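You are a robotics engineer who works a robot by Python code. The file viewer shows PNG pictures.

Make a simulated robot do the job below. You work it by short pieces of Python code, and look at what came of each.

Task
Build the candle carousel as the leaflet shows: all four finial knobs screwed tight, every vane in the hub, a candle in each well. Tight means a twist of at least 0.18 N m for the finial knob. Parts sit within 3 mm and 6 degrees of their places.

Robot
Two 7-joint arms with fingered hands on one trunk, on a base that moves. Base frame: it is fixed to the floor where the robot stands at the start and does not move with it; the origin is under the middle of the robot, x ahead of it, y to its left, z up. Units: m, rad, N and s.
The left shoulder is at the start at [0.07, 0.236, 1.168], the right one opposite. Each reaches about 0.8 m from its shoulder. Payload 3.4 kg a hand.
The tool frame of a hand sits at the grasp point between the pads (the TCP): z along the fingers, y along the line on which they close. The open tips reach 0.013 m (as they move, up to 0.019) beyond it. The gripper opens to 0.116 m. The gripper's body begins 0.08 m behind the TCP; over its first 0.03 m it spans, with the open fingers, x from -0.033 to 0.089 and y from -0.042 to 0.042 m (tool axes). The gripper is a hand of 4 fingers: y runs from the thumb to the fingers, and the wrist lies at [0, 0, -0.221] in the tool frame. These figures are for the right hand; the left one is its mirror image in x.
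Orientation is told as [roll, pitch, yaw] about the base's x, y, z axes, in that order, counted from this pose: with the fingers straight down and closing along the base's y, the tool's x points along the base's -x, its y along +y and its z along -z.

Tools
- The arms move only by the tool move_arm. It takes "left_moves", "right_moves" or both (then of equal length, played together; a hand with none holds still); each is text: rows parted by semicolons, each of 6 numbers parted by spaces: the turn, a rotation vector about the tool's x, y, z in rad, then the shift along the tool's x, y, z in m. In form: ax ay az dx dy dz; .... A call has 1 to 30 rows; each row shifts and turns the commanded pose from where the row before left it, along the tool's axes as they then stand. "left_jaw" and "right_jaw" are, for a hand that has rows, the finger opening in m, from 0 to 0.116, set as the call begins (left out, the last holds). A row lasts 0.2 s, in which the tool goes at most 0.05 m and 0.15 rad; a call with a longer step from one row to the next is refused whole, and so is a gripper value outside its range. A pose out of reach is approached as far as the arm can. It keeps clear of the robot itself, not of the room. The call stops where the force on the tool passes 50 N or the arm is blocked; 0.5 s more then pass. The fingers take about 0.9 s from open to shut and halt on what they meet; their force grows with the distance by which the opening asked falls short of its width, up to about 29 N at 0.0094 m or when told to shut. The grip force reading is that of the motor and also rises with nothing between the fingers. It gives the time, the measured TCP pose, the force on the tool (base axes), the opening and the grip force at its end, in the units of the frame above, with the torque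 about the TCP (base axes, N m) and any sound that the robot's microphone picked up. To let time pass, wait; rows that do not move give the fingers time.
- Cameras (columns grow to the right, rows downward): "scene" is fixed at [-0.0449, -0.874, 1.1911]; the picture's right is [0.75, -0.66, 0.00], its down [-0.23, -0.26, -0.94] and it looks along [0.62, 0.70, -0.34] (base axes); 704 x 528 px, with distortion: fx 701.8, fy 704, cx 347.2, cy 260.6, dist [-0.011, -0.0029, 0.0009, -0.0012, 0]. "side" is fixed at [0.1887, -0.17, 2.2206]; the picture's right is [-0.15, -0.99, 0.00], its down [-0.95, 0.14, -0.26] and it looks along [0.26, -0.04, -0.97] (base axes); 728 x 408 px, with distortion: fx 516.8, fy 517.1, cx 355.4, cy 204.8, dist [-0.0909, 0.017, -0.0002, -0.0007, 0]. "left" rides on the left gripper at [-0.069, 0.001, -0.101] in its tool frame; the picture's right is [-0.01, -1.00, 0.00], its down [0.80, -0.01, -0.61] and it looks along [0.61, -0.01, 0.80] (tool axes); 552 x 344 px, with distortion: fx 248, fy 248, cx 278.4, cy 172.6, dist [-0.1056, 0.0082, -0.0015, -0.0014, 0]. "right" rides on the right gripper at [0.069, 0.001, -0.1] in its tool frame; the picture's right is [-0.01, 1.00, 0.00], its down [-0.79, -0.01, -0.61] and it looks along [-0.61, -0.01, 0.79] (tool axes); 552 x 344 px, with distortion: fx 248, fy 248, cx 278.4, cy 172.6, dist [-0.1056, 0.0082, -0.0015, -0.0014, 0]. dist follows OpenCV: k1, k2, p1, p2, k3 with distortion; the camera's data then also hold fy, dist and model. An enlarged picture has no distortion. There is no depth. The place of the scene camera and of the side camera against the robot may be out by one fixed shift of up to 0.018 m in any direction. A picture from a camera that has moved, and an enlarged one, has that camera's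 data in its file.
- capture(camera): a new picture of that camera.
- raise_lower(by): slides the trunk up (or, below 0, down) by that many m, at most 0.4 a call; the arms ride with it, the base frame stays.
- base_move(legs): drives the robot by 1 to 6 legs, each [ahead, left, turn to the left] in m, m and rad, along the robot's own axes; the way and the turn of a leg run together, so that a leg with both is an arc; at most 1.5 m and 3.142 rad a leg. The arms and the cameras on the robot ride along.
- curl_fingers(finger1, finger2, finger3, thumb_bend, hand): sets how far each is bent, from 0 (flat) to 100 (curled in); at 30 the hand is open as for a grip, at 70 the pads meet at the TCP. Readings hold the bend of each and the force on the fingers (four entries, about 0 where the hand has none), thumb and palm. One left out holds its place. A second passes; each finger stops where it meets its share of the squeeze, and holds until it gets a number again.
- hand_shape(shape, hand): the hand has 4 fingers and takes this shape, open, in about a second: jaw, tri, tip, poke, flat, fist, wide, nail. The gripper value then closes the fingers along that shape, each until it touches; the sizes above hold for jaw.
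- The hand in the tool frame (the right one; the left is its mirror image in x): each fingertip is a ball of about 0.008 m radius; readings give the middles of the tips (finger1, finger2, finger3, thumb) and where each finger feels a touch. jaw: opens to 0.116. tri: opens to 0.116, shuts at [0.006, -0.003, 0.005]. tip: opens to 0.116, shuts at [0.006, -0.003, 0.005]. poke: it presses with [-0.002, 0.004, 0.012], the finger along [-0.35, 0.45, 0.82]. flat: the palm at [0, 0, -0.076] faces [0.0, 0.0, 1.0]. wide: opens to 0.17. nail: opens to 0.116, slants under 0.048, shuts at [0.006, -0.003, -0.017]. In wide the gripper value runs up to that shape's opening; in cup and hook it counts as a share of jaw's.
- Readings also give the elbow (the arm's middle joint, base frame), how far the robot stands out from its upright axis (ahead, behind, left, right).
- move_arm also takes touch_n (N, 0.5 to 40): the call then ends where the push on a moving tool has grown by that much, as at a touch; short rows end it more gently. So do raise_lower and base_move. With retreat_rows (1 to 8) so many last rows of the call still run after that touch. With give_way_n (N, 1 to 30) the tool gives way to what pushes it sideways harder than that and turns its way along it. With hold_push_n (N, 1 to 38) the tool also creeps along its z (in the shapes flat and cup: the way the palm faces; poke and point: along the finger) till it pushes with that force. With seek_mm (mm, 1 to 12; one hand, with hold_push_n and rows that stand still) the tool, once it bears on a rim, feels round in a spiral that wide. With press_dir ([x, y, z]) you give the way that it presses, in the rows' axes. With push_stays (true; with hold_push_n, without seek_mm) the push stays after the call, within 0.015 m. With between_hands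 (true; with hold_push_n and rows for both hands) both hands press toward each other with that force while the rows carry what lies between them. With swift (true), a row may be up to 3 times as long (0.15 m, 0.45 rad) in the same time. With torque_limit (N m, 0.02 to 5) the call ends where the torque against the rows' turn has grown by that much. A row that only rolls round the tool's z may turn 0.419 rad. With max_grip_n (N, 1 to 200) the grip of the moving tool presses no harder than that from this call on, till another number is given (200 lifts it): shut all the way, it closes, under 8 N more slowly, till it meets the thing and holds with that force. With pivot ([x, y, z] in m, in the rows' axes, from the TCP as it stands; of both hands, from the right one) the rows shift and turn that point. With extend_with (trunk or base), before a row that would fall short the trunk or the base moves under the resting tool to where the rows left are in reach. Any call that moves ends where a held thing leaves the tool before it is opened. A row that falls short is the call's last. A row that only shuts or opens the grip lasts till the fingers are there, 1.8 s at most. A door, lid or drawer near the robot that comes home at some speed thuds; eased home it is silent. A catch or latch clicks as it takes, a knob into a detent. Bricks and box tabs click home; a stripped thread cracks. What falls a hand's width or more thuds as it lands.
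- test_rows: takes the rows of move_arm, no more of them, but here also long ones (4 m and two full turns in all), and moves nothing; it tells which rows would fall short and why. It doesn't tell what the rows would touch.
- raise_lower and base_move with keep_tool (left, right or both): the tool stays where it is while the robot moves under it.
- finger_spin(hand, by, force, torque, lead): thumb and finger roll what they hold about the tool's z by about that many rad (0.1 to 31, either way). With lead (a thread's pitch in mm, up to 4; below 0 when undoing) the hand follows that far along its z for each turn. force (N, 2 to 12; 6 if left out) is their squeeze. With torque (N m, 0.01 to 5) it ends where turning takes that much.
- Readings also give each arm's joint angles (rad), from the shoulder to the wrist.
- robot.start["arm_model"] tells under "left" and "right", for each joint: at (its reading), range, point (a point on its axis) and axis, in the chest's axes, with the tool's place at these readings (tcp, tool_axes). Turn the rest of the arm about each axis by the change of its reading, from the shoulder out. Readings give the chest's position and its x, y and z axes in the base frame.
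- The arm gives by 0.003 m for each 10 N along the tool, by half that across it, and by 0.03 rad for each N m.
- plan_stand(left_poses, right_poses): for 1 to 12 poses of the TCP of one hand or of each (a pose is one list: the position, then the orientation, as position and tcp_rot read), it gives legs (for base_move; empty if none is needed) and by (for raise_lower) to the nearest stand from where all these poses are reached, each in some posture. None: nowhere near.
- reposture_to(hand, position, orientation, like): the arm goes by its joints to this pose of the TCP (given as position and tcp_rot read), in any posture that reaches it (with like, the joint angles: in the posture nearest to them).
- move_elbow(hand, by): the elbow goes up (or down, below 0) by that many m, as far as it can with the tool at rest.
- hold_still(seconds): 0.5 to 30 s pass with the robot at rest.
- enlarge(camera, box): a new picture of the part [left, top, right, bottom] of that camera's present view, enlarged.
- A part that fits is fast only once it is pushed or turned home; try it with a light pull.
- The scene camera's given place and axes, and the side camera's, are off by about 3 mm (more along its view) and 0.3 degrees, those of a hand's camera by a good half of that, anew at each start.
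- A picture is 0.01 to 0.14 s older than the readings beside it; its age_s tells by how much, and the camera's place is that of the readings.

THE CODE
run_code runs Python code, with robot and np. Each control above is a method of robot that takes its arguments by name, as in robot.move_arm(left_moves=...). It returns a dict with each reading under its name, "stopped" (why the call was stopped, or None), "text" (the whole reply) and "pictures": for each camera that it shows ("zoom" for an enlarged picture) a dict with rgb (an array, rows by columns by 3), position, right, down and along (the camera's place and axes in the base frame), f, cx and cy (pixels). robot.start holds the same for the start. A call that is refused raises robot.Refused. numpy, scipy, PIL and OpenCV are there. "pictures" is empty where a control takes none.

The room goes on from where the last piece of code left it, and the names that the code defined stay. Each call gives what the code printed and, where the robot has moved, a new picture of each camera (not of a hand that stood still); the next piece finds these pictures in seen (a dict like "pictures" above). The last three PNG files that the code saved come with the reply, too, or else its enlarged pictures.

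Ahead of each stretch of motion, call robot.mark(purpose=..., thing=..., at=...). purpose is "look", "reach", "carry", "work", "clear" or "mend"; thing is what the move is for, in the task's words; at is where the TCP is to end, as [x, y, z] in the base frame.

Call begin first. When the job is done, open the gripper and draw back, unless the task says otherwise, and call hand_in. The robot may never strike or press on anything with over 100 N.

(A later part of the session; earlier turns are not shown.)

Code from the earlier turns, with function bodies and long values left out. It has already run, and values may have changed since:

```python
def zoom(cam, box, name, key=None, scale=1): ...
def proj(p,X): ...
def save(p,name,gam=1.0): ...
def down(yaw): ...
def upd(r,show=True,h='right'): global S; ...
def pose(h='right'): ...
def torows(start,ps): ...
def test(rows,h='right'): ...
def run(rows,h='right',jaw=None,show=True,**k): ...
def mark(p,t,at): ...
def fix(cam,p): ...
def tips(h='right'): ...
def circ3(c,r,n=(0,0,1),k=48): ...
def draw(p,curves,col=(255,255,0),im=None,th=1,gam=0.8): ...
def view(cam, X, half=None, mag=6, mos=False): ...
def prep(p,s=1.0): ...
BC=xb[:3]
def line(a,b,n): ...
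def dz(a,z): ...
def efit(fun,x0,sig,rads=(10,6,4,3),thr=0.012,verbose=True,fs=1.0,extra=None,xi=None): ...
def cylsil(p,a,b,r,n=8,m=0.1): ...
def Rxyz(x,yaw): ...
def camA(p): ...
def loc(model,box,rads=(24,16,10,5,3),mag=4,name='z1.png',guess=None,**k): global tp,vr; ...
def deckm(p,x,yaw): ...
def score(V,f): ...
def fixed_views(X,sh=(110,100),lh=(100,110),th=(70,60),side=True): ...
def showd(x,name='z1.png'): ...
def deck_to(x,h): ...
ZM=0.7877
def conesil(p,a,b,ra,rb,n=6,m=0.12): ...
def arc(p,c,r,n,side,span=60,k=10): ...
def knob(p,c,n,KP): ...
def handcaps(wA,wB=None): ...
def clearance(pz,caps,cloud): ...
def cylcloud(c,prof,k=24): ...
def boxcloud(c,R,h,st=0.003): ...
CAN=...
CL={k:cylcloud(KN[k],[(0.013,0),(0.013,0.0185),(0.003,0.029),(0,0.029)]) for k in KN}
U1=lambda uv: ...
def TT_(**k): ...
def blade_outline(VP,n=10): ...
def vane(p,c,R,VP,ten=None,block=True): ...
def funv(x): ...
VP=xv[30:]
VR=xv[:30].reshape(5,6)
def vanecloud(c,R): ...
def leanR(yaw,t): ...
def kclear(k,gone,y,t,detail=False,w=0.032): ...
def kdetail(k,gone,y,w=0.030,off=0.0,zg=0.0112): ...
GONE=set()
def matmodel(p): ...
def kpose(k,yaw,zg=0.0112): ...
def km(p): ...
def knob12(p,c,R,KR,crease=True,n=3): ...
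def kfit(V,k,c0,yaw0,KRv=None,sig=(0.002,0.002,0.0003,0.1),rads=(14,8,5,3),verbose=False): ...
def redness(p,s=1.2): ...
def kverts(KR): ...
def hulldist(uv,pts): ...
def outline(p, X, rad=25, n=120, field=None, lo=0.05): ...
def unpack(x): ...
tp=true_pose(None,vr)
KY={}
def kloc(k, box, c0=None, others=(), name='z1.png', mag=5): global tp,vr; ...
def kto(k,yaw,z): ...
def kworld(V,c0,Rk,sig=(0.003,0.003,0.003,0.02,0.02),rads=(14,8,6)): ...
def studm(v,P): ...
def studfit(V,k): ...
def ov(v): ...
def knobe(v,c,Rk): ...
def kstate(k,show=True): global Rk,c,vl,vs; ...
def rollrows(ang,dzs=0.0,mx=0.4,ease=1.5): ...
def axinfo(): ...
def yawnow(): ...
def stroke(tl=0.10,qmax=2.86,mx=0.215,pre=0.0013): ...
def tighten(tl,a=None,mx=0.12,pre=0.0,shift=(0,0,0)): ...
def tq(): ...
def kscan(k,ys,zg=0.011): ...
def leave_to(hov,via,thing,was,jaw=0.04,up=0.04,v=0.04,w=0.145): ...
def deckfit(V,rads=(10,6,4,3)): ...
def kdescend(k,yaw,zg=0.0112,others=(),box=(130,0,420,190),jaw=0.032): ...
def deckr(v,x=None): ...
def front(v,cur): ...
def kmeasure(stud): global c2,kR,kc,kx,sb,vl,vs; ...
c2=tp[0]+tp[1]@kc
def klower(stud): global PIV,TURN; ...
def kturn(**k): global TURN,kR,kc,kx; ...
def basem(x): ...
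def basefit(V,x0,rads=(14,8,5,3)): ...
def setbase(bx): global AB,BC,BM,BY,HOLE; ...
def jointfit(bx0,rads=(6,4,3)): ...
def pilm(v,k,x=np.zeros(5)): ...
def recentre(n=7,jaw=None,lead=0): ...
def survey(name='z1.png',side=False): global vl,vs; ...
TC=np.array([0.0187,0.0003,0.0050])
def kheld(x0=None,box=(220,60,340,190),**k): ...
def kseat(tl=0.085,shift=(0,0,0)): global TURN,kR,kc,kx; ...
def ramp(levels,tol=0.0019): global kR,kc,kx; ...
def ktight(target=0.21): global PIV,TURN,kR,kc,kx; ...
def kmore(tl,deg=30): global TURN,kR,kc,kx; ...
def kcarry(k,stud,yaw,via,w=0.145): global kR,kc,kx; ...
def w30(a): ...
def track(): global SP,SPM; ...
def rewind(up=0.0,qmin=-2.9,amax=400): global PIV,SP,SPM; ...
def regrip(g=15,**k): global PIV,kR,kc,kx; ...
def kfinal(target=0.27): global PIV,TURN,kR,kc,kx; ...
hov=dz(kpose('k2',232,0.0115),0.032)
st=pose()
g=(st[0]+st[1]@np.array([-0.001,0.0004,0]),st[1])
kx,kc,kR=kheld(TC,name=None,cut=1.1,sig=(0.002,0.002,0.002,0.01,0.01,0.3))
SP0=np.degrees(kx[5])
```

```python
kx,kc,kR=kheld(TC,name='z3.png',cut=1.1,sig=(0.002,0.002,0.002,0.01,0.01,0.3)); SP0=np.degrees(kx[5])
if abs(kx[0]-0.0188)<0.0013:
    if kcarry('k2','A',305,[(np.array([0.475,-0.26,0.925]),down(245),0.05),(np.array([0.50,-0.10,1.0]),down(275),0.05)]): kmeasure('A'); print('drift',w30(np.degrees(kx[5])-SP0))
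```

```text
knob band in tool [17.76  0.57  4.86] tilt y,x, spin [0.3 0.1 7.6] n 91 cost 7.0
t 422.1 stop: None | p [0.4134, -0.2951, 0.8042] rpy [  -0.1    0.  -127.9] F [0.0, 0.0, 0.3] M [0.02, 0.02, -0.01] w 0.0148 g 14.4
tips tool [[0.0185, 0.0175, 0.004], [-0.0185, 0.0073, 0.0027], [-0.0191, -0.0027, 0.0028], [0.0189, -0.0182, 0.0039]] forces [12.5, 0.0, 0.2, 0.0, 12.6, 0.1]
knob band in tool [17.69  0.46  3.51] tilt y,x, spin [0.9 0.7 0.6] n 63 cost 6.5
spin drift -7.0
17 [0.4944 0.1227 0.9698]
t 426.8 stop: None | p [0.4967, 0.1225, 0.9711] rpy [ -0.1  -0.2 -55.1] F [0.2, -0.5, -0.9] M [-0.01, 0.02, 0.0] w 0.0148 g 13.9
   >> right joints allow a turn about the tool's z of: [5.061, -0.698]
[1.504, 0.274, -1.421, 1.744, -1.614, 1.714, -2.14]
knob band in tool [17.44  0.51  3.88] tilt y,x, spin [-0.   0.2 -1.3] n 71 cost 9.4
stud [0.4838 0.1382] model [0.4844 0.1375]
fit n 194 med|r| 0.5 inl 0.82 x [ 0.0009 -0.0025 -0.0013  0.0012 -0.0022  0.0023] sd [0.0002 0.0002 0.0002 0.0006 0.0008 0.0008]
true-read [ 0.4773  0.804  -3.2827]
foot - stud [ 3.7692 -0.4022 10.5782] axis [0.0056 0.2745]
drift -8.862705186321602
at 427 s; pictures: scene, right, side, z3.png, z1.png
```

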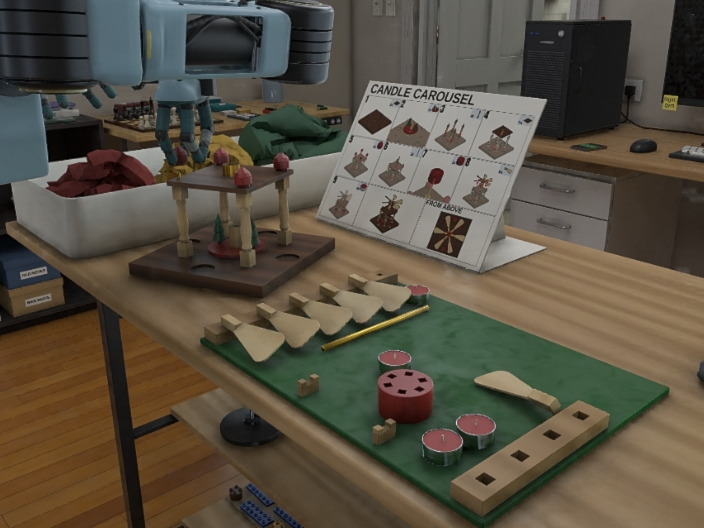

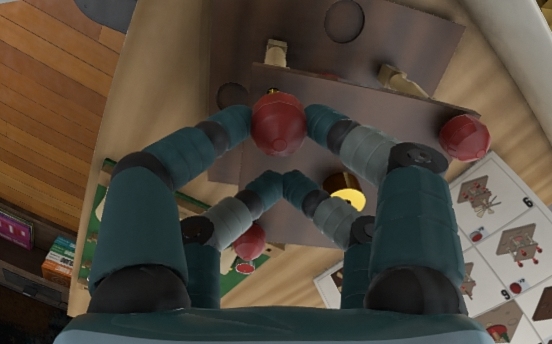

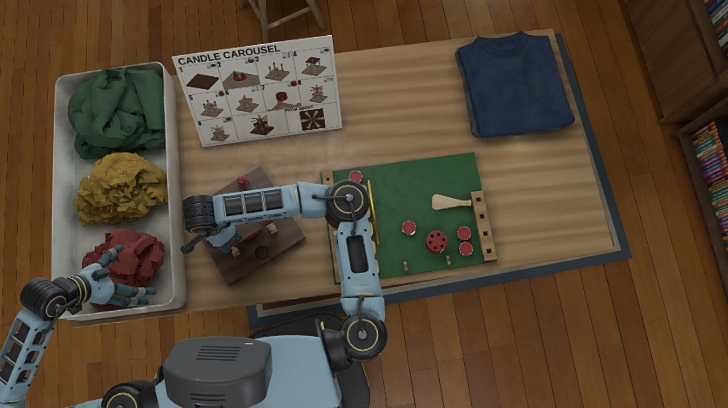

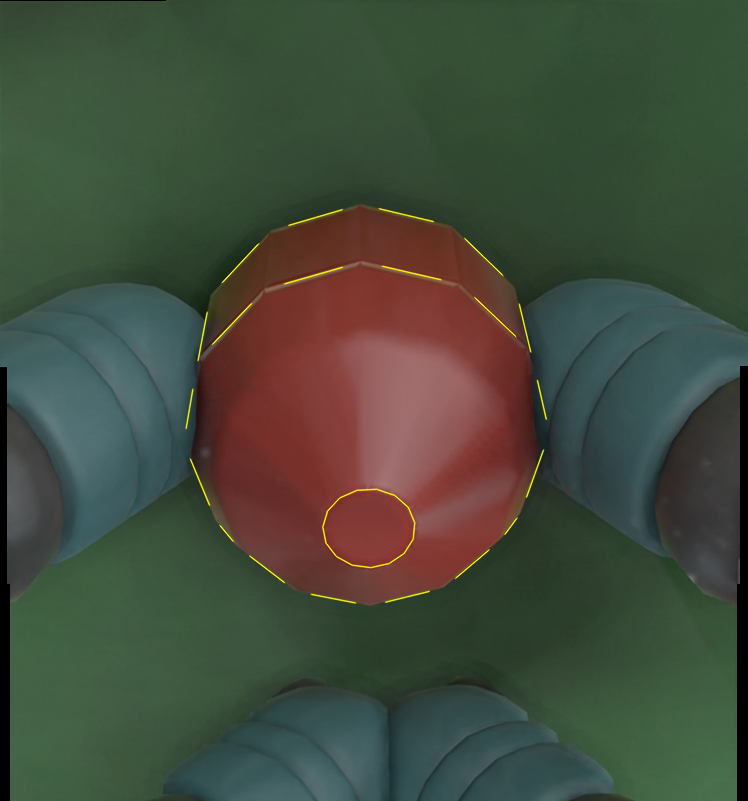

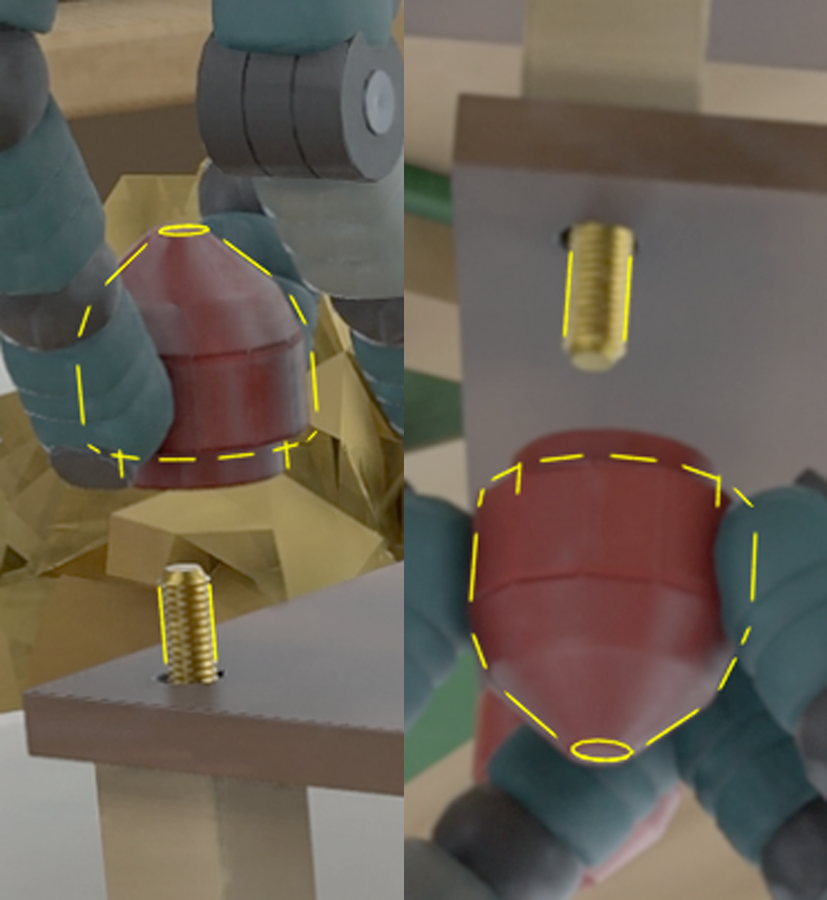

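```python
c2=c2+[-0.0004,0,0.0005]
SP=6.2; SPM=np.degrees(kx[5]); go=False
if klower('A'):
    kx,kc,kR=kheld(kx,name=None); track(); PIV=np.r_[kx[:2],0.004]; mark('work','finial knob',pose()[0]+pose()[1]@PIV)
    go=not kturn(pre=0.001)['stopped']; track()
    for i in range(2):
        go=go and regrip() and not kturn()['stopped']
        if go: track()
kstate('A'); print(go)
```

```text
t 430.4 stop: stopped in row 14 (right hand): the force on the tool changed by as much as was asked; the commanded pose now lies on the row's line, as far along as the tool got | p [0.4934, 0.1241, 0.9485] rpy [ -0.2   0.3 -55.2] F [-0.3, 0.1, 2.3] M [0.05, 0.03, -0.01] w 0.0149 g 14.0
   >> right joints allow a turn about the tool's z of: [5.236, -0.873] / stopped in row 14 (right hand): the force on the tool changed by as much as was asked; the commanded pose now lies on the row's line, as far along as the tool got
foot above deck 1.6
knob band in tool [17.22  0.26  3.64] tilt y,x, spin [ 0.1 -0.4 -1.3] n 59 cost 7.3
   off the face by 6.2
t 435.9 stop: None | p [0.5013, 0.1419, 0.9472] rpy [ 0.1  0.5 18.4] F [-1.1, -1.1, 1.0] M [-0.03, 0.0, 0.02] w 0.0149 g 14.2
   >> right joints allow a turn about the tool's z of: [0.175, -5.76]
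   axis at [0.4848 0.1367 0.9434] Mz about axis 0.008 q7 2.822
   turned 284.2
knob band in tool [17.42  0.18  3.45] tilt y,x, spin [ 0.1  0.6 -1.6] n 64 cost 9.8
   total turn 286
   off the face by 5.9
t 440.8 stop: None | p [0.5019, 0.1305, 0.9475] rpy [ -0.1   0.3 -19.4] F [-0.6, -0.3, 0.1] M [-0.02, -0.01, -0.03] w 0.0345 g 0.1
   >> right joints allow a turn about the tool's z of: [5.76, -0.175]
   wound back 322.4 q7 -2.784
knob band in tool [18.37  0.38  4.72] tilt y,x, spin [ 0.2 -0.1  7.1] n 108 cost 11.6
   off the face by -0.4
t 443.1 stop: None | p [0.5017, 0.13, 0.9474] rpy [ -0.2   0.3 -19.5] F [-0.1, -0.2, -0.2] M [0.03, -0.04, 0.0] w 0.0133 g 15.3
tips tool [[0.0198, 0.0188, 0.0037], [-0.0193, 0.0049, 0.004], [-0.0194, -0.0067, 0.0047], [0.019, -0.0168, 0.0039]] forces [12.3, 0.1, 0.0, 0.1, 12.7, 0.0]
knob band in tool [18.34  0.82  4.15] tilt y,x, spin [0.  0.3 6.7] n 66 cost 7.3
   off the face by -0.8
t 449.4 stop: None | p [0.5027, 0.1433, 0.947] rpy [ 0.1  0.5 17.6] F [1.4, 0.8, 0.8] M [0.04, 0.02, 0.09] w 0.0132 g 14.9
   >> right joints allow a turn about the tool's z of: [0.175, -5.76]
   axis at [0.4849 0.1385 0.9432] Mz about axis 0.098 q7 2.836
   turned 321.9
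knob band in tool [18.39  0.76  3.58] tilt y,x, spin [-0.1  0.5  8.6] n 65 cost 8.7
   total turn 609
   off the face by 1.1
t 454.2 stop: None | p [0.5006, 0.1288, 0.9482] rpy [ -0.2   0.2 -25. ] F [0.0, 0.1, -0.1] M [-0.01, 0.06, 0.02] w 0.0337 g 0.1
   >> right joints allow a turn about the tool's z of: [5.76, -0.175]
   wound back 317.6 q7 -2.684
knob band in tool [19.11  0.68  5.67] tilt y,x, spin [ 0.1  0.1 -8.7] n 105 cost 9.7
   off the face by -1.2
t 456.0 stop: None | p [0.5005, 0.1291, 0.9465] rpy [ -0.2   0.2 -25.1] F [-0.4, -0.7, -0.4] M [-0.04, -0.01, 0.03] w 0.0152 g 15.4
tips tool [[0.0189, 0.0185, 0.0041], [-0.0189, 0.0055, 0.0031], [-0.0189, -0.0046, 0.0033], [0.0175, -0.0172, 0.0041]] forces [10.7, 0.1, 0.0, 0.0, 11.1, 0.0]
knob band in tool [19.15  0.77  4.42] tilt y,x, spin [ 0.   0.2 -8.2] n 70 cost 5.1
   off the face by -0.7
t 462.2 stop: None | p [0.5035, 0.1423, 0.9469] rpy [ 0.3  0.3 17.8] F [0.9, -2.1, 0.6] M [-0.04, -0.01, 0.05] w 0.0155 g 14.8
   >> right joints allow a turn about the tool's z of: [0.175, -5.76]
   axis at [0.485  0.1372 0.943 ] Mz about axis 0.007 q7 2.831
   turned 315.8
knob band in tool [19.46  0.75  3.8 ] tilt y,x, spin [-0.   0.7 -6.5] n 63 cost 10.3
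   total turn 926
   off the face by 1.0
True
at 462 s; pictures: scene, right, side, z3.png, z2.png, z1.png
```

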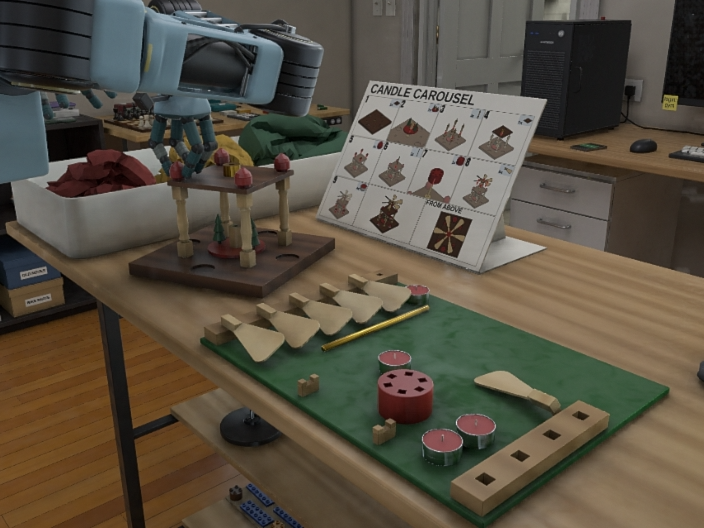

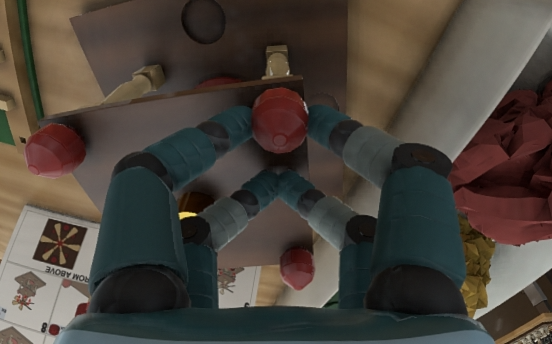

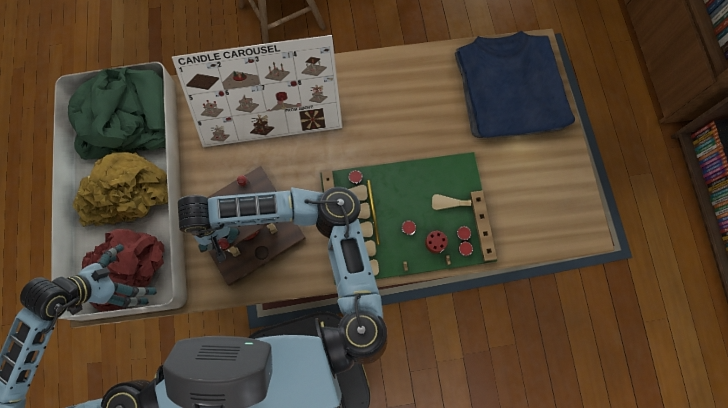

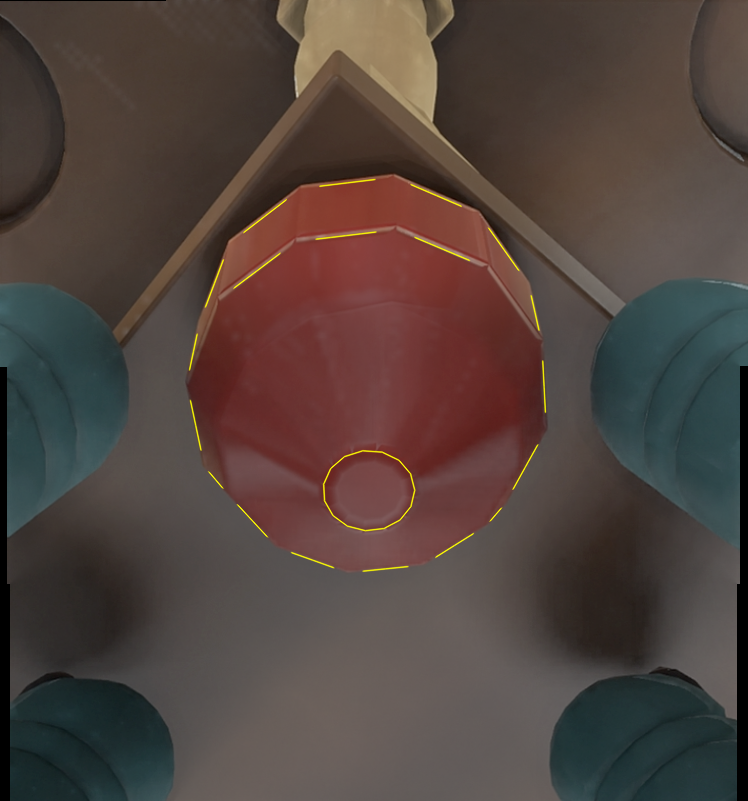

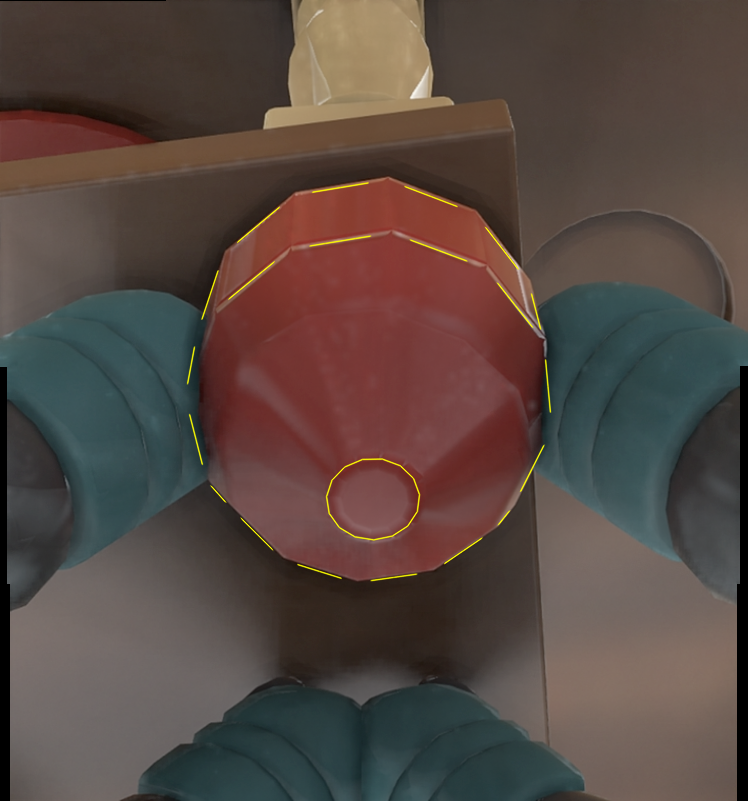

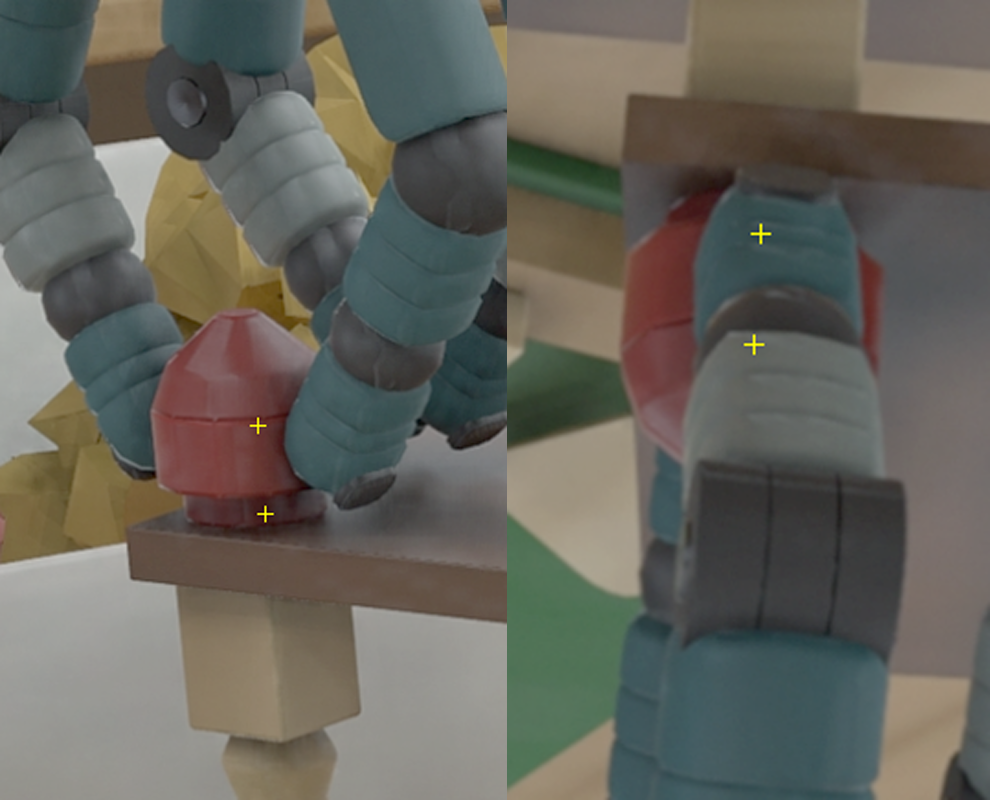

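```python
if regrip(amax=330) and ramp([30]):
    T=kfinal(0.29)
    if np.mean(T)<0.245 and abs(SP)<10: T=kmore(0.12,float(np.clip((0.29-np.mean(T))/0.012,3,10)))
kstate('A')
```

```text
t 467.0 stop: None | p [0.5021, 0.1294, 0.9481] rpy [  0.    0.2 -25.1] F [-0.5, 0.4, 0.3] M [-0.01, 0.01, -0.03] w 0.0336 g 0.1
   >> right joints allow a turn about the tool's z of: [5.76, -0.175]
   wound back 317.5 q7 -2.684
knob band in tool [18.92 -0.28  5.98] tilt y,x, spin [-0.3  0.3  7.3] n 105 cost 16.7
   off the face by -0.3
t 469.0 stop: None | p [0.5016, 0.1292, 0.9467] rpy [  0.    0.1 -25. ] F [-0.1, 0.7, -0.7] M [-0.03, 0.0, 0.04] w 0.0143 g 14.2
tips tool [[0.0182, 0.0187, 0.0047], [-0.0191, 0.0054, 0.0044], [-0.0187, -0.0053, 0.0039], [0.0181, -0.0177, 0.0037]] forces [12.0, 0.1, 0.0, 0.0, 12.7, 0.0]
knob band in tool [18.9   0.69  4.35] tilt y,x, spin [0.3 0.6 7. ] n 69 cost 5.5
   off the face by -0.5
t 470.2 stop: None | p [0.5015, 0.1292, 0.9468] rpy [  0.1   0.  -25. ] F [2.5, -1.0, -0.1] M [-0.01, -0.06, -0.02] w 0.0137 g 29.0
   >> right joints allow a turn about the tool's z of: [5.76, -0.175]
tips tool [[0.0186, 0.0176, 0.0039], [-0.0187, 0.0037, 0.0037], [-0.0187, -0.006, 0.003], [0.0183, -0.0162, 0.0036]] forces [26.7, 0.1, 0.0, 0.0, 27.3, 0.0]
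knob band in tool [18.72  0.92  4.09] tilt y,x, spin [0.3 0.6 7.3] n 72 cost 7.1
t 475.3 stop: None | p [0.4703, 0.148, 0.9471] rpy [  0.1  -0.5 146.5] F [0.4, -1.9, 0.1] M [-0.05, 0.09, 0.11] w 0.0137 g 28.8
   >> right joints allow a turn about the tool's z of: [2.269, -3.665]
t 479.0 stop: stopped in row 12 (right hand): the torque grew by the amount asked; the commanded pose is now the measured one | p [0.4784, 0.1559, 0.9448] rpy [  0.5  -0.3 109.6] F [1.4, -0.7, 0.8] M [0.02, -0.01, 0.23] w 0.0142 g 28.9
   >> right joints allow a turn about the tool's z of: [1.745, -4.189] / stopped in row 12 (right hand): the torque grew by the amount asked; the commanded pose is now the measured one
   torque [0.209 0.167 0.193] total turn 1152
tips tool [[0.0186, 0.0176, 0.0039], [-0.0187, 0.0037, 0.0037], [-0.0187, -0.006, 0.003], [0.018, -0.0152, 0.003]] forces [28.1, 0.0, 0.0, 0.0, 28.0, 0.1]
knob band in tool [19.37  0.99  3.78] tilt y,x, spin [  1.3   0.1 -16.6] n 77 cost 8.2
   off the face by 5.9
t 481.5 stop: None | p [0.4818, 0.1566, 0.9452] rpy [  0.5  -0.5 101.6] F [0.5, -0.5, 0.3] M [-0.01, 0.04, 0.26] w 0.0142 g 29.3
   >> right joints allow a turn about the tool's z of: [1.571, -4.363]
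   torque [0.252 0.242 0.287] total turn 1160
tips tool [[0.0186, 0.0176, 0.0039], [-0.0187, 0.0037, 0.0037], [-0.0187, -0.006, 0.003], [0.018, -0.0152, 0.003]] forces [28.7, 0.0, 0.1, 0.1, 29.0, 0.0]
knob band in tool [19.43  0.92  3.75] tilt y,x, spin [  1.5   0.2 -14.1] n 75 cost 8.0
at 483 s; pictures: scene, right, side, z3.png, z2.png, z1.png
```

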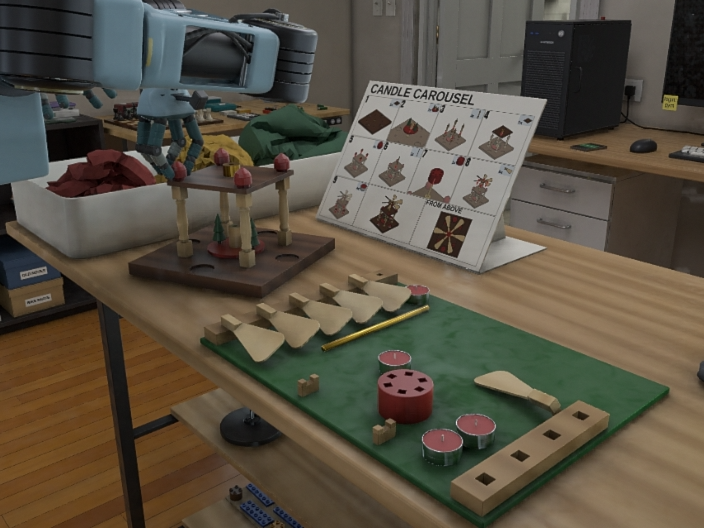

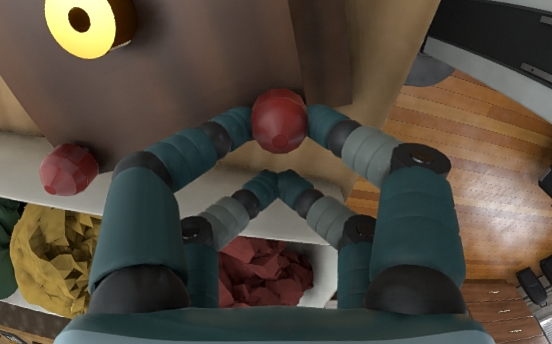

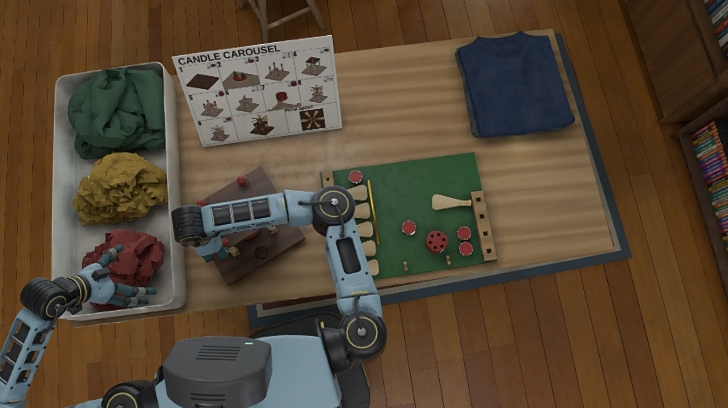

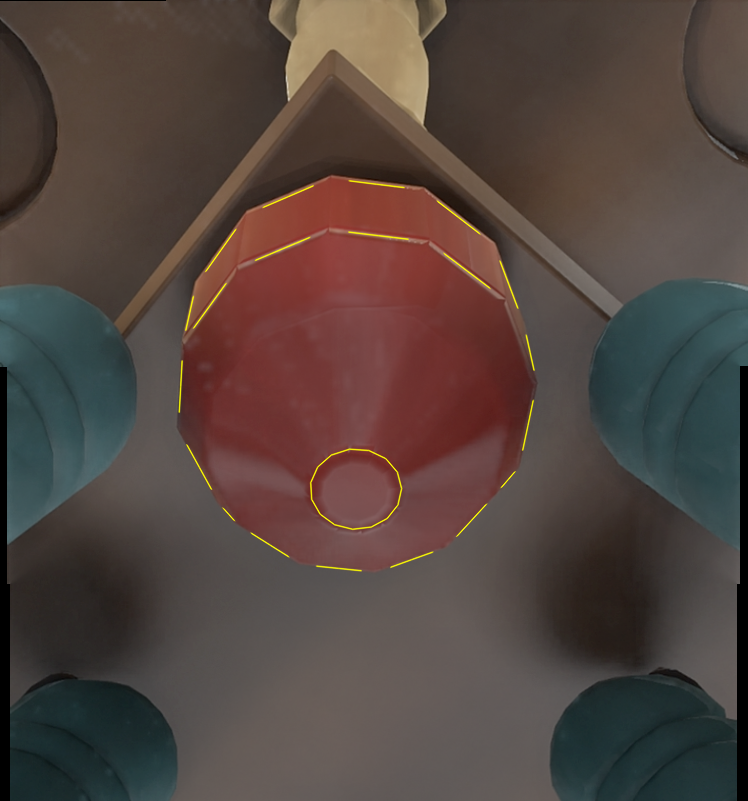

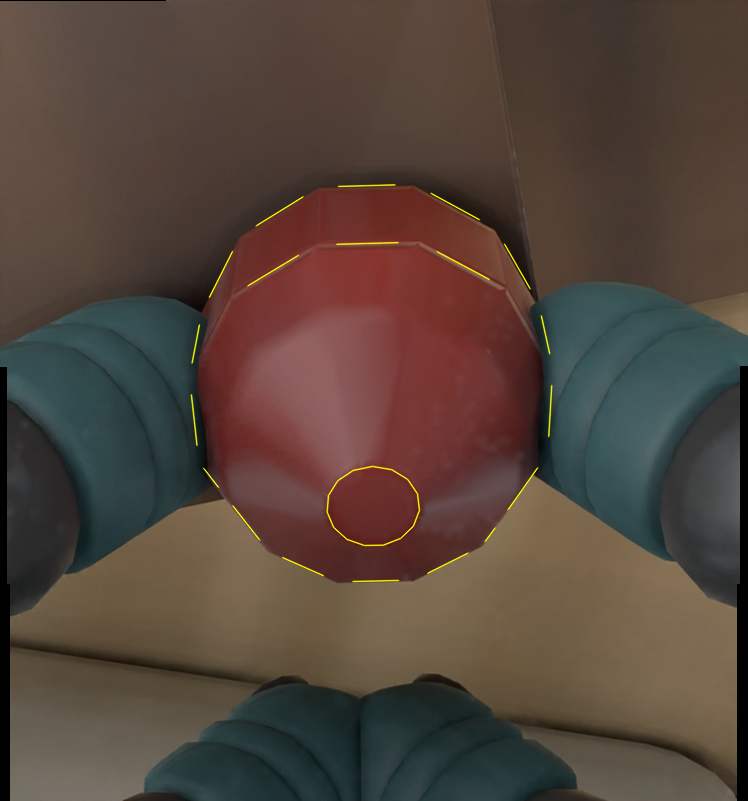

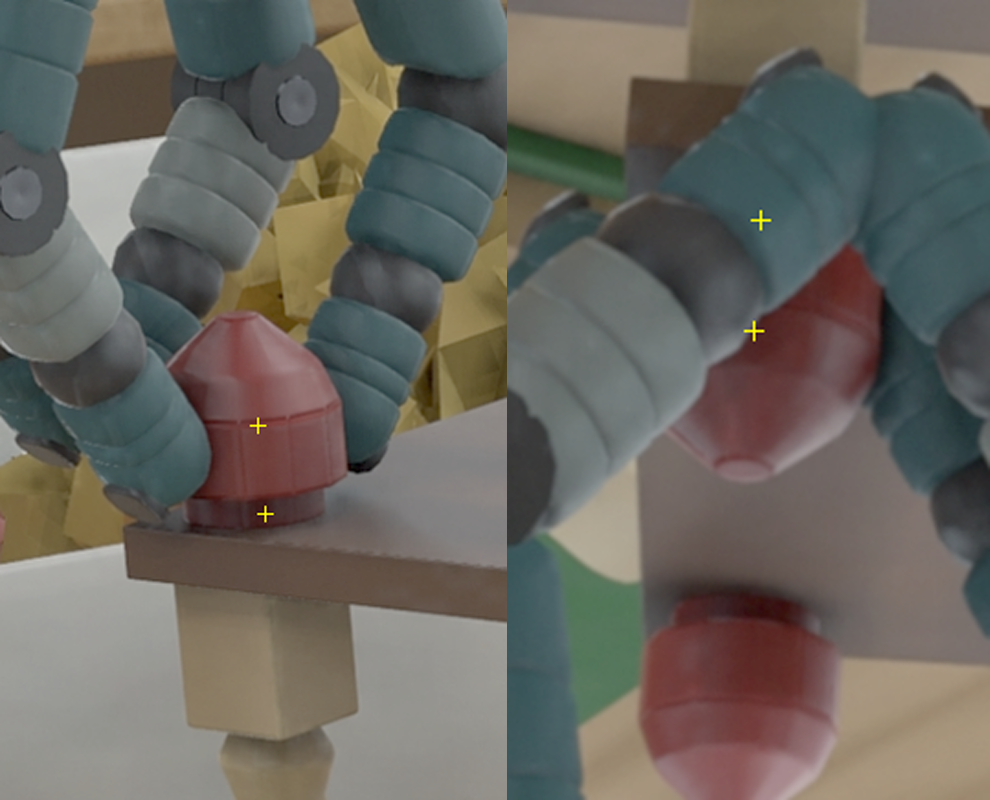

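```python
GONE.add('sA')
vs=view('scene',np.array([0.55,-0.255,0.795]),half=(90,50)); prep(vs); vt=view('side',np.array([0.55,-0.255,0.795]),half=(45,55)); prep(vt)
def rod(v,a,b,r=0.004,ends=True):
    u=(b-a)/np.linalg.norm(b-a); cur=cylsil(v,a,b,r,n=30,m=0.03)
    return cur
def shm(v,x): return rod(v,np.array([0.4505,x[0],ZM+0.004]),np.array([0.6405,x[1],ZM+0.004]))
x=efit(lambda x:[(v,shm(v,x)) for v in(vs,vt)],np.array([-0.2605,-0.259]),[0.003,0.003],rads=(8,5,3)); SA=np.array([0.4505,x[0],ZM+0.004]); SB=np.array([0.6405,x[1],ZM+0.004])
def ov(v): return draw(v,shm(v,x)+[circ3(SA,0.004,(1,0,0),k=12),circ3(SB,0.004,(1,0,0),k=12),circ3(CAN['cD']+[0,0,0.0155],0.0188)]+sum([vane(v,VR[i,:3],Rxyz(VR[i,3:],-90.4),VP) for i in range(5)],[]),gam=0.7)
save(ov(vs),'z1.png'); save(ov(vt),'z2.png'); print(VR,CAN)
a=zoom('scene',list(proj(fix('scene',robot.capture(camera='scene')['pictures']['scene']),SB)[0]-[30,22])+list(proj(fix('scene',robot.capture(camera='scene')['pictures']['scene']),SB)[0]+[30,22]),'z3.png')
```

```text
fit n 116 med|r| 0.34 inl 0.83 x [-0.2591 -0.2598] sd [0.0001 0.0002]
[[ 0.3874 -0.1425  0.8036  0.0301 -0.0037 -0.0009]
 [ 0.4415 -0.143   0.8038  0.0287 -0.0041  0.0003]
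 [ 0.4956 -0.1436  0.804   0.0298 -0.0027  0.0002]
 [ 0.5497 -0.144   0.8041  0.0305 -0.0028  0.0001]
 [ 0.6039 -0.1444  0.8041  0.0304 -0.0004 -0.0008]] {'cA': array([ 0.4837, -0.3503,  0.7877]), 'cB': array([ 0.4002, -0.4971,  0.7877]), 'cC': array([ 0.4445, -0.5012,  0.7877]), 'cD': array([ 0.6541, -0.224 ,  0.7877])}
at 483 s; pictures: z1.png, z2.png, z3.png
```

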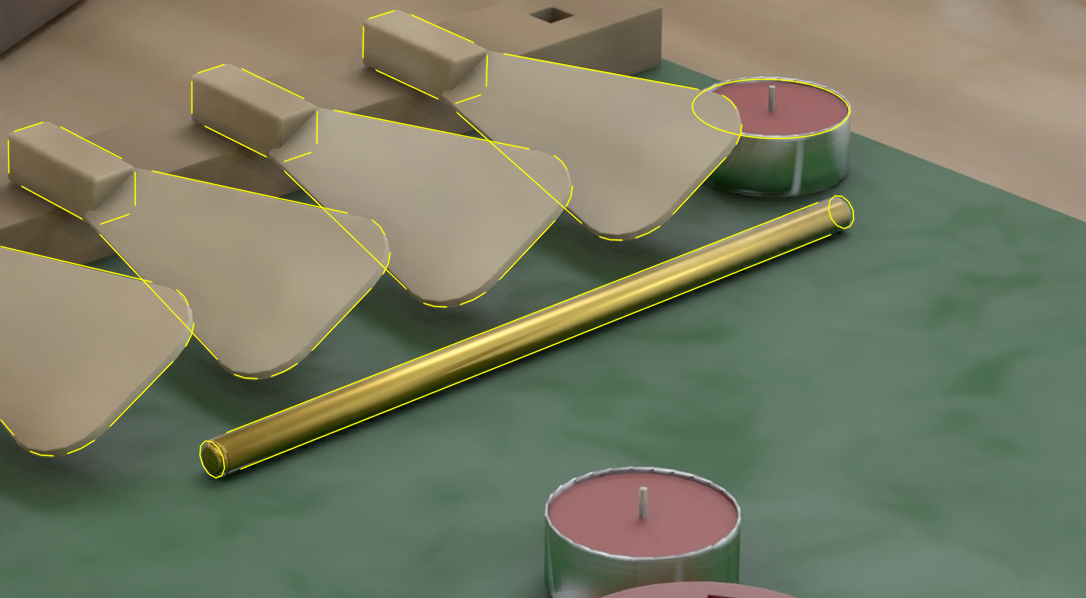

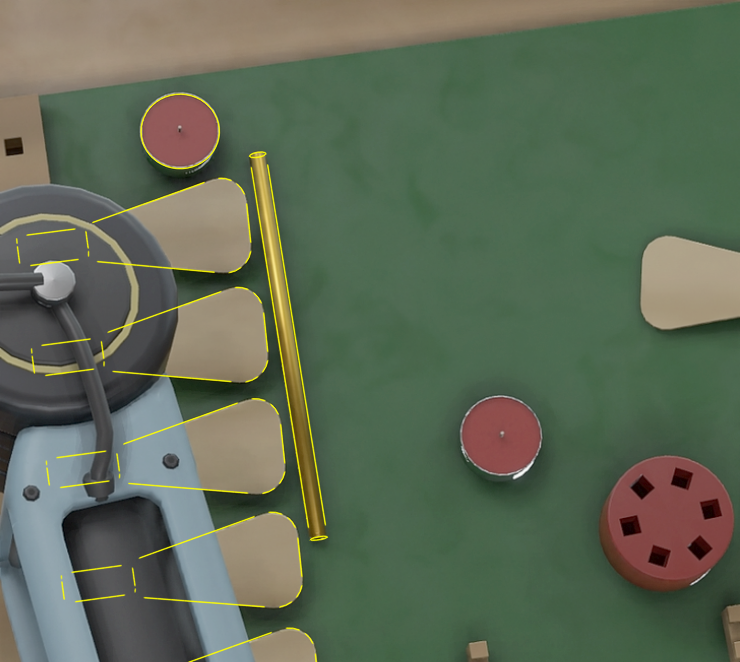

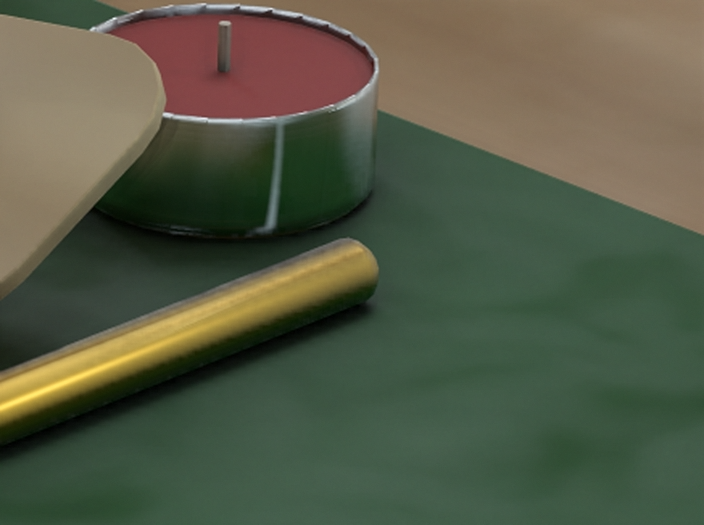

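```python
CL['shaft']=np.vstack([circ3(SA+(SB-SA)*s,0.004,(1,0,0),k=12) for s in np.linspace(0,1,96)])
def allclear(g,caps,skip=()):
    c={n:clearance(g,caps,v) for n,v in CL.items() if n not in GONE and n not in skip}; o=sorted(c,key=c.get)[:3]; return [(n,round(float(1000*c[n]),1)) for n in o]
for w in (0.08,0.10):
  for yaw in (180,170,160):
    for xb in (0.630,0.633,0.636):
        for dy in (0.0135,):
            R=down(yaw); g=(np.array([xb,SB[1]+dy,ZM+0.0095])-R@np.array([-0.019,-(w/2+0.008),0.005]),R)
            print(w,yaw,xb,dy,allclear(g,handcaps(w)))
def horiz(d,t=0):
    z=np.array([np.cos(np.radians(d)),np.sin(np.radians(d)),0]); x=np.array([0,0,1.]); return np.c_[x,np.cross(z,x),z]
st=pose()
for d in (24,114,95):
    H=horiz(d); top=(np.r_[BC[:2],1.135]+H[:,2]*0.012,H); low=(np.r_[BC[:2],0.98]+H[:,2]*0.012,H)
    pk=(np.array([0.61,-0.30,0.80]),down(170))
    ps=[dz(st,0.04),(np.array([0.6,-0.2,0.95]),down(150)),pk,dz(pk,0.1)]+line(dz(pk,0.1),(top[0]+[0.02,-0.15,0],H),6)+[top,low]
    print(d); test(torows(st,ps))
```

```text
0.08 180 0.63 0.0135 [('v4', -2.7), ('cD', -2.3), ('shaft', 2.1)]
0.08 180 0.633 0.0135 [('cD', -0.8), ('v4', 0.3), ('shaft', 2.1)]
0.08 180 0.636 0.0135 [('cD', 0.0), ('shaft', 2.1), ('v4', 3.2)]
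0.08 170 0.63 0.0135 [('v4', -1.8), ('shaft', 2.1), ('cD', 3.0)]
0.08 170 0.633 0.0135 [('v4', 1.2), ('shaft', 2.1), ('cD', 2.1)]
0.08 170 0.636 0.0135 [('cD', -0.2), ('shaft', 2.1), ('v4', 4.1)]
0.08 160 0.63 0.0135 [('v4', -0.9), ('shaft', 2.1), ('cD', 4.0)]
0.08 160 0.633 0.0135 [('cD', 1.9), ('shaft', 2.1), ('v4', 2.1)]
0.08 160 0.636 0.0135 [('cD', -0.3), ('shaft', 2.1), ('v4', 5.0)]
0.1 180 0.63 0.0135 [('v4', -1.0), ('cD', -1.0), ('shaft', 2.1)]
0.1 180 0.633 0.0135 [('cD', 0.3), ('v4', 1.6), ('shaft', 2.1)]
0.1 180 0.636 0.0135 [('cD', 1.0), ('shaft', 2.1), ('v4', 4.2)]
0.1 170 0.63 0.0135 [('v4', -0.8), ('shaft', 2.1), ('cD', 4.1)]
0.1 170 0.633 0.0135 [('v4', 1.7), ('shaft', 2.1), ('cD', 3.1)]
0.1 170 0.636 0.0135 [('cD', 1.0), ('shaft', 2.1), ('v4', 4.4)]
0.1 160 0.63 0.0135 [('v4', -0.7), ('shaft', 2.1), ('cD', 5.5)]
0.1 160 0.633 0.0135 [('v4', 1.9), ('shaft', 2.1), ('cD', 3.1)]
0.1 160 0.636 0.0135 [('cD', 1.0), ('shaft', 2.1), ('v4', 4.6)]
24
12 rows: right hand would fall short: row 8, 9, 10, 11, 12 (row 8: joint 4 at its end (1 is at the shoulder); short by 0.046 m and 0.227 rad; another posture of the arm reaches the last pose; with extend_with the robot looks for a place from which the rows are in reach)
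right fingertips at the last pose, as now bent (base frame): [[0.585, 0.096, 1.0], [0.58, 0.108, 0.962], [0.575, 0.116, 0.962], [0.57, 0.126, 0.999]]
114
12 rows: every row is in reach
right fingertips at the last pose, as now bent (base frame): [[0.573, 0.128, 1.0], [0.56, 0.122, 0.962], [0.553, 0.117, 0.962], [0.542, 0.113, 0.999]]
95
12 rows: every row is in reach
right fingertips at the last pose, as now bent (base frame): [[0.58, 0.123, 1.0], [0.566, 0.122, 0.962], [0.557, 0.12, 0.962], [0.546, 0.119, 0.999]]
at 483 s; pictures: scene, side
```

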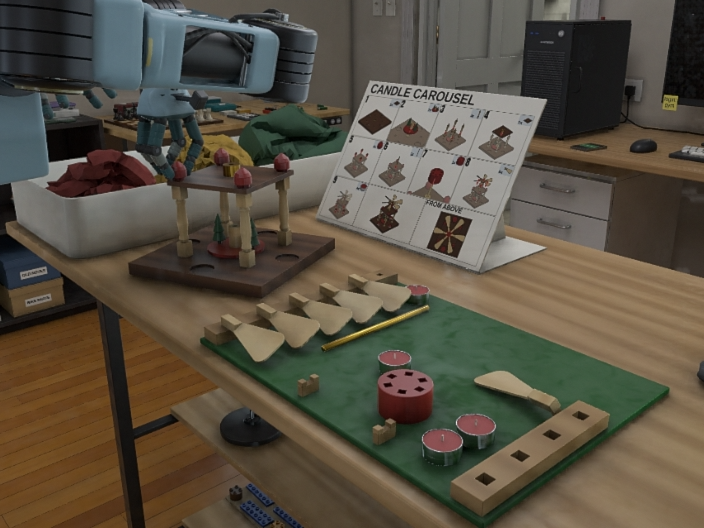

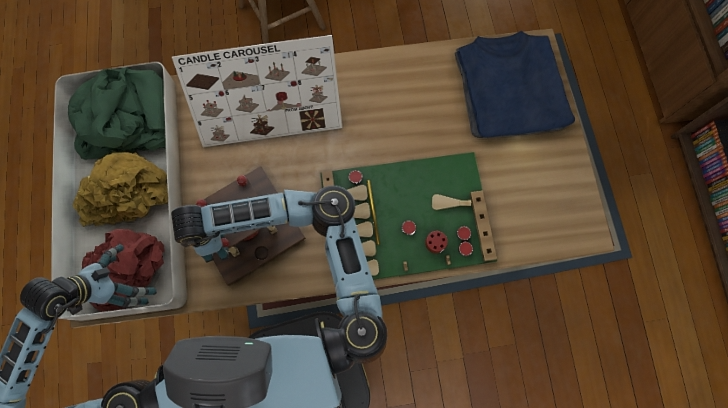

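```python
def rake(w=0.10,yaw=168,xb=0.634,dy=0.0132,h=0.0097):
    R=down(yaw); return (np.array([xb,SB[1]+dy,ZM+h])-R@np.array([-0.019,-(w/2+0.008),0.005]),R)
g=rake(); print(allclear(g,handcaps(0.10)),g[0])
hov=dz(g,0.04)
if leave_to(hov,[(np.array([0.53,-0.04,0.995]),down(125),0.07),(np.array([0.625,-0.265,0.915]),down(162),0.05)],'shaft','finial knob',up=0.05):
    upd(robot.hand_shape(shape='nail',hand='right')); tips()
    loc(lambda v:front(v,matmodel(v)+rod(v,SA,SB)),(0,0,552,260),rads=(16,10,6,4,3),mag=3,name='z2.png')
    b,d=survey()
```

```text
[('shaft', 1.9), ('cD', 2.6), ('v4', 2.8)] [ 0.6405 -0.3073  0.8024]
17 rows
t 484.3 stop: None | p [0.4818, 0.157, 0.9456] rpy [  0.6  -0.4 101. ] F [0.3, 1.3, 0.1] M [0.0, -0.03, -0.01] w 0.0402 g 0.1
   >> right joints allow a turn about the tool's z of: [1.571, -4.363]
t 489.0 stop: None | p [0.6402, -0.3094, 0.8428] rpy [  0.1   0.5 167.6] F [0.2, -0.4, 0.1] M [0.02, 0.0, 0.0] w 0.0402 g 0.0
   >> right joints allow a turn about the tool's z of: [3.84, -1.92]
t 489.9 stop: None | p [0.6401, -0.3094, 0.8428] rpy [  0.1   0.5 167.6] F [0.1, 0.4, -0.9] M [0.02, -0.02, 0.04] w 0.1159 g 0.2
tips tool [[0.0183, 0.0654, 0.0045], [-0.0188, 0.0649, 0.0056], [-0.0191, -0.0652, 0.0054], [0.0184, -0.0669, 0.0046]] forces [0.0, 0.1, 0.0, 0.0, 0.0, 0.1]
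fit n 180 med|r| 0.39 inl 0.94 x [-0.0034 -0.0017  0.0008  0.0009 -0.0025  0.0012] sd [0.0002 0.0003 0.0004 0.0008 0.0016 0.0008]
true-read [-2.0511 -0.5705 -0.5885]
base [-1.71  7.38] 1.48 [0.64, 0.53]
deck [0.13 1.06 0.13] [-0.11  0.04 -0.09] [0.73, 0.68]
A [-0.32  1.71  0.2 ] [-0.24 -0.02]
B [-1.11 -0.38  1.15] [-0.39  0.13]
C [0.28 0.85 0.25] [-0.21 -0.21]
D [-0.54  0.26  0.19] [-1.09  0.55]
at 490 s; pictures: scene, right, side, z1.png
```

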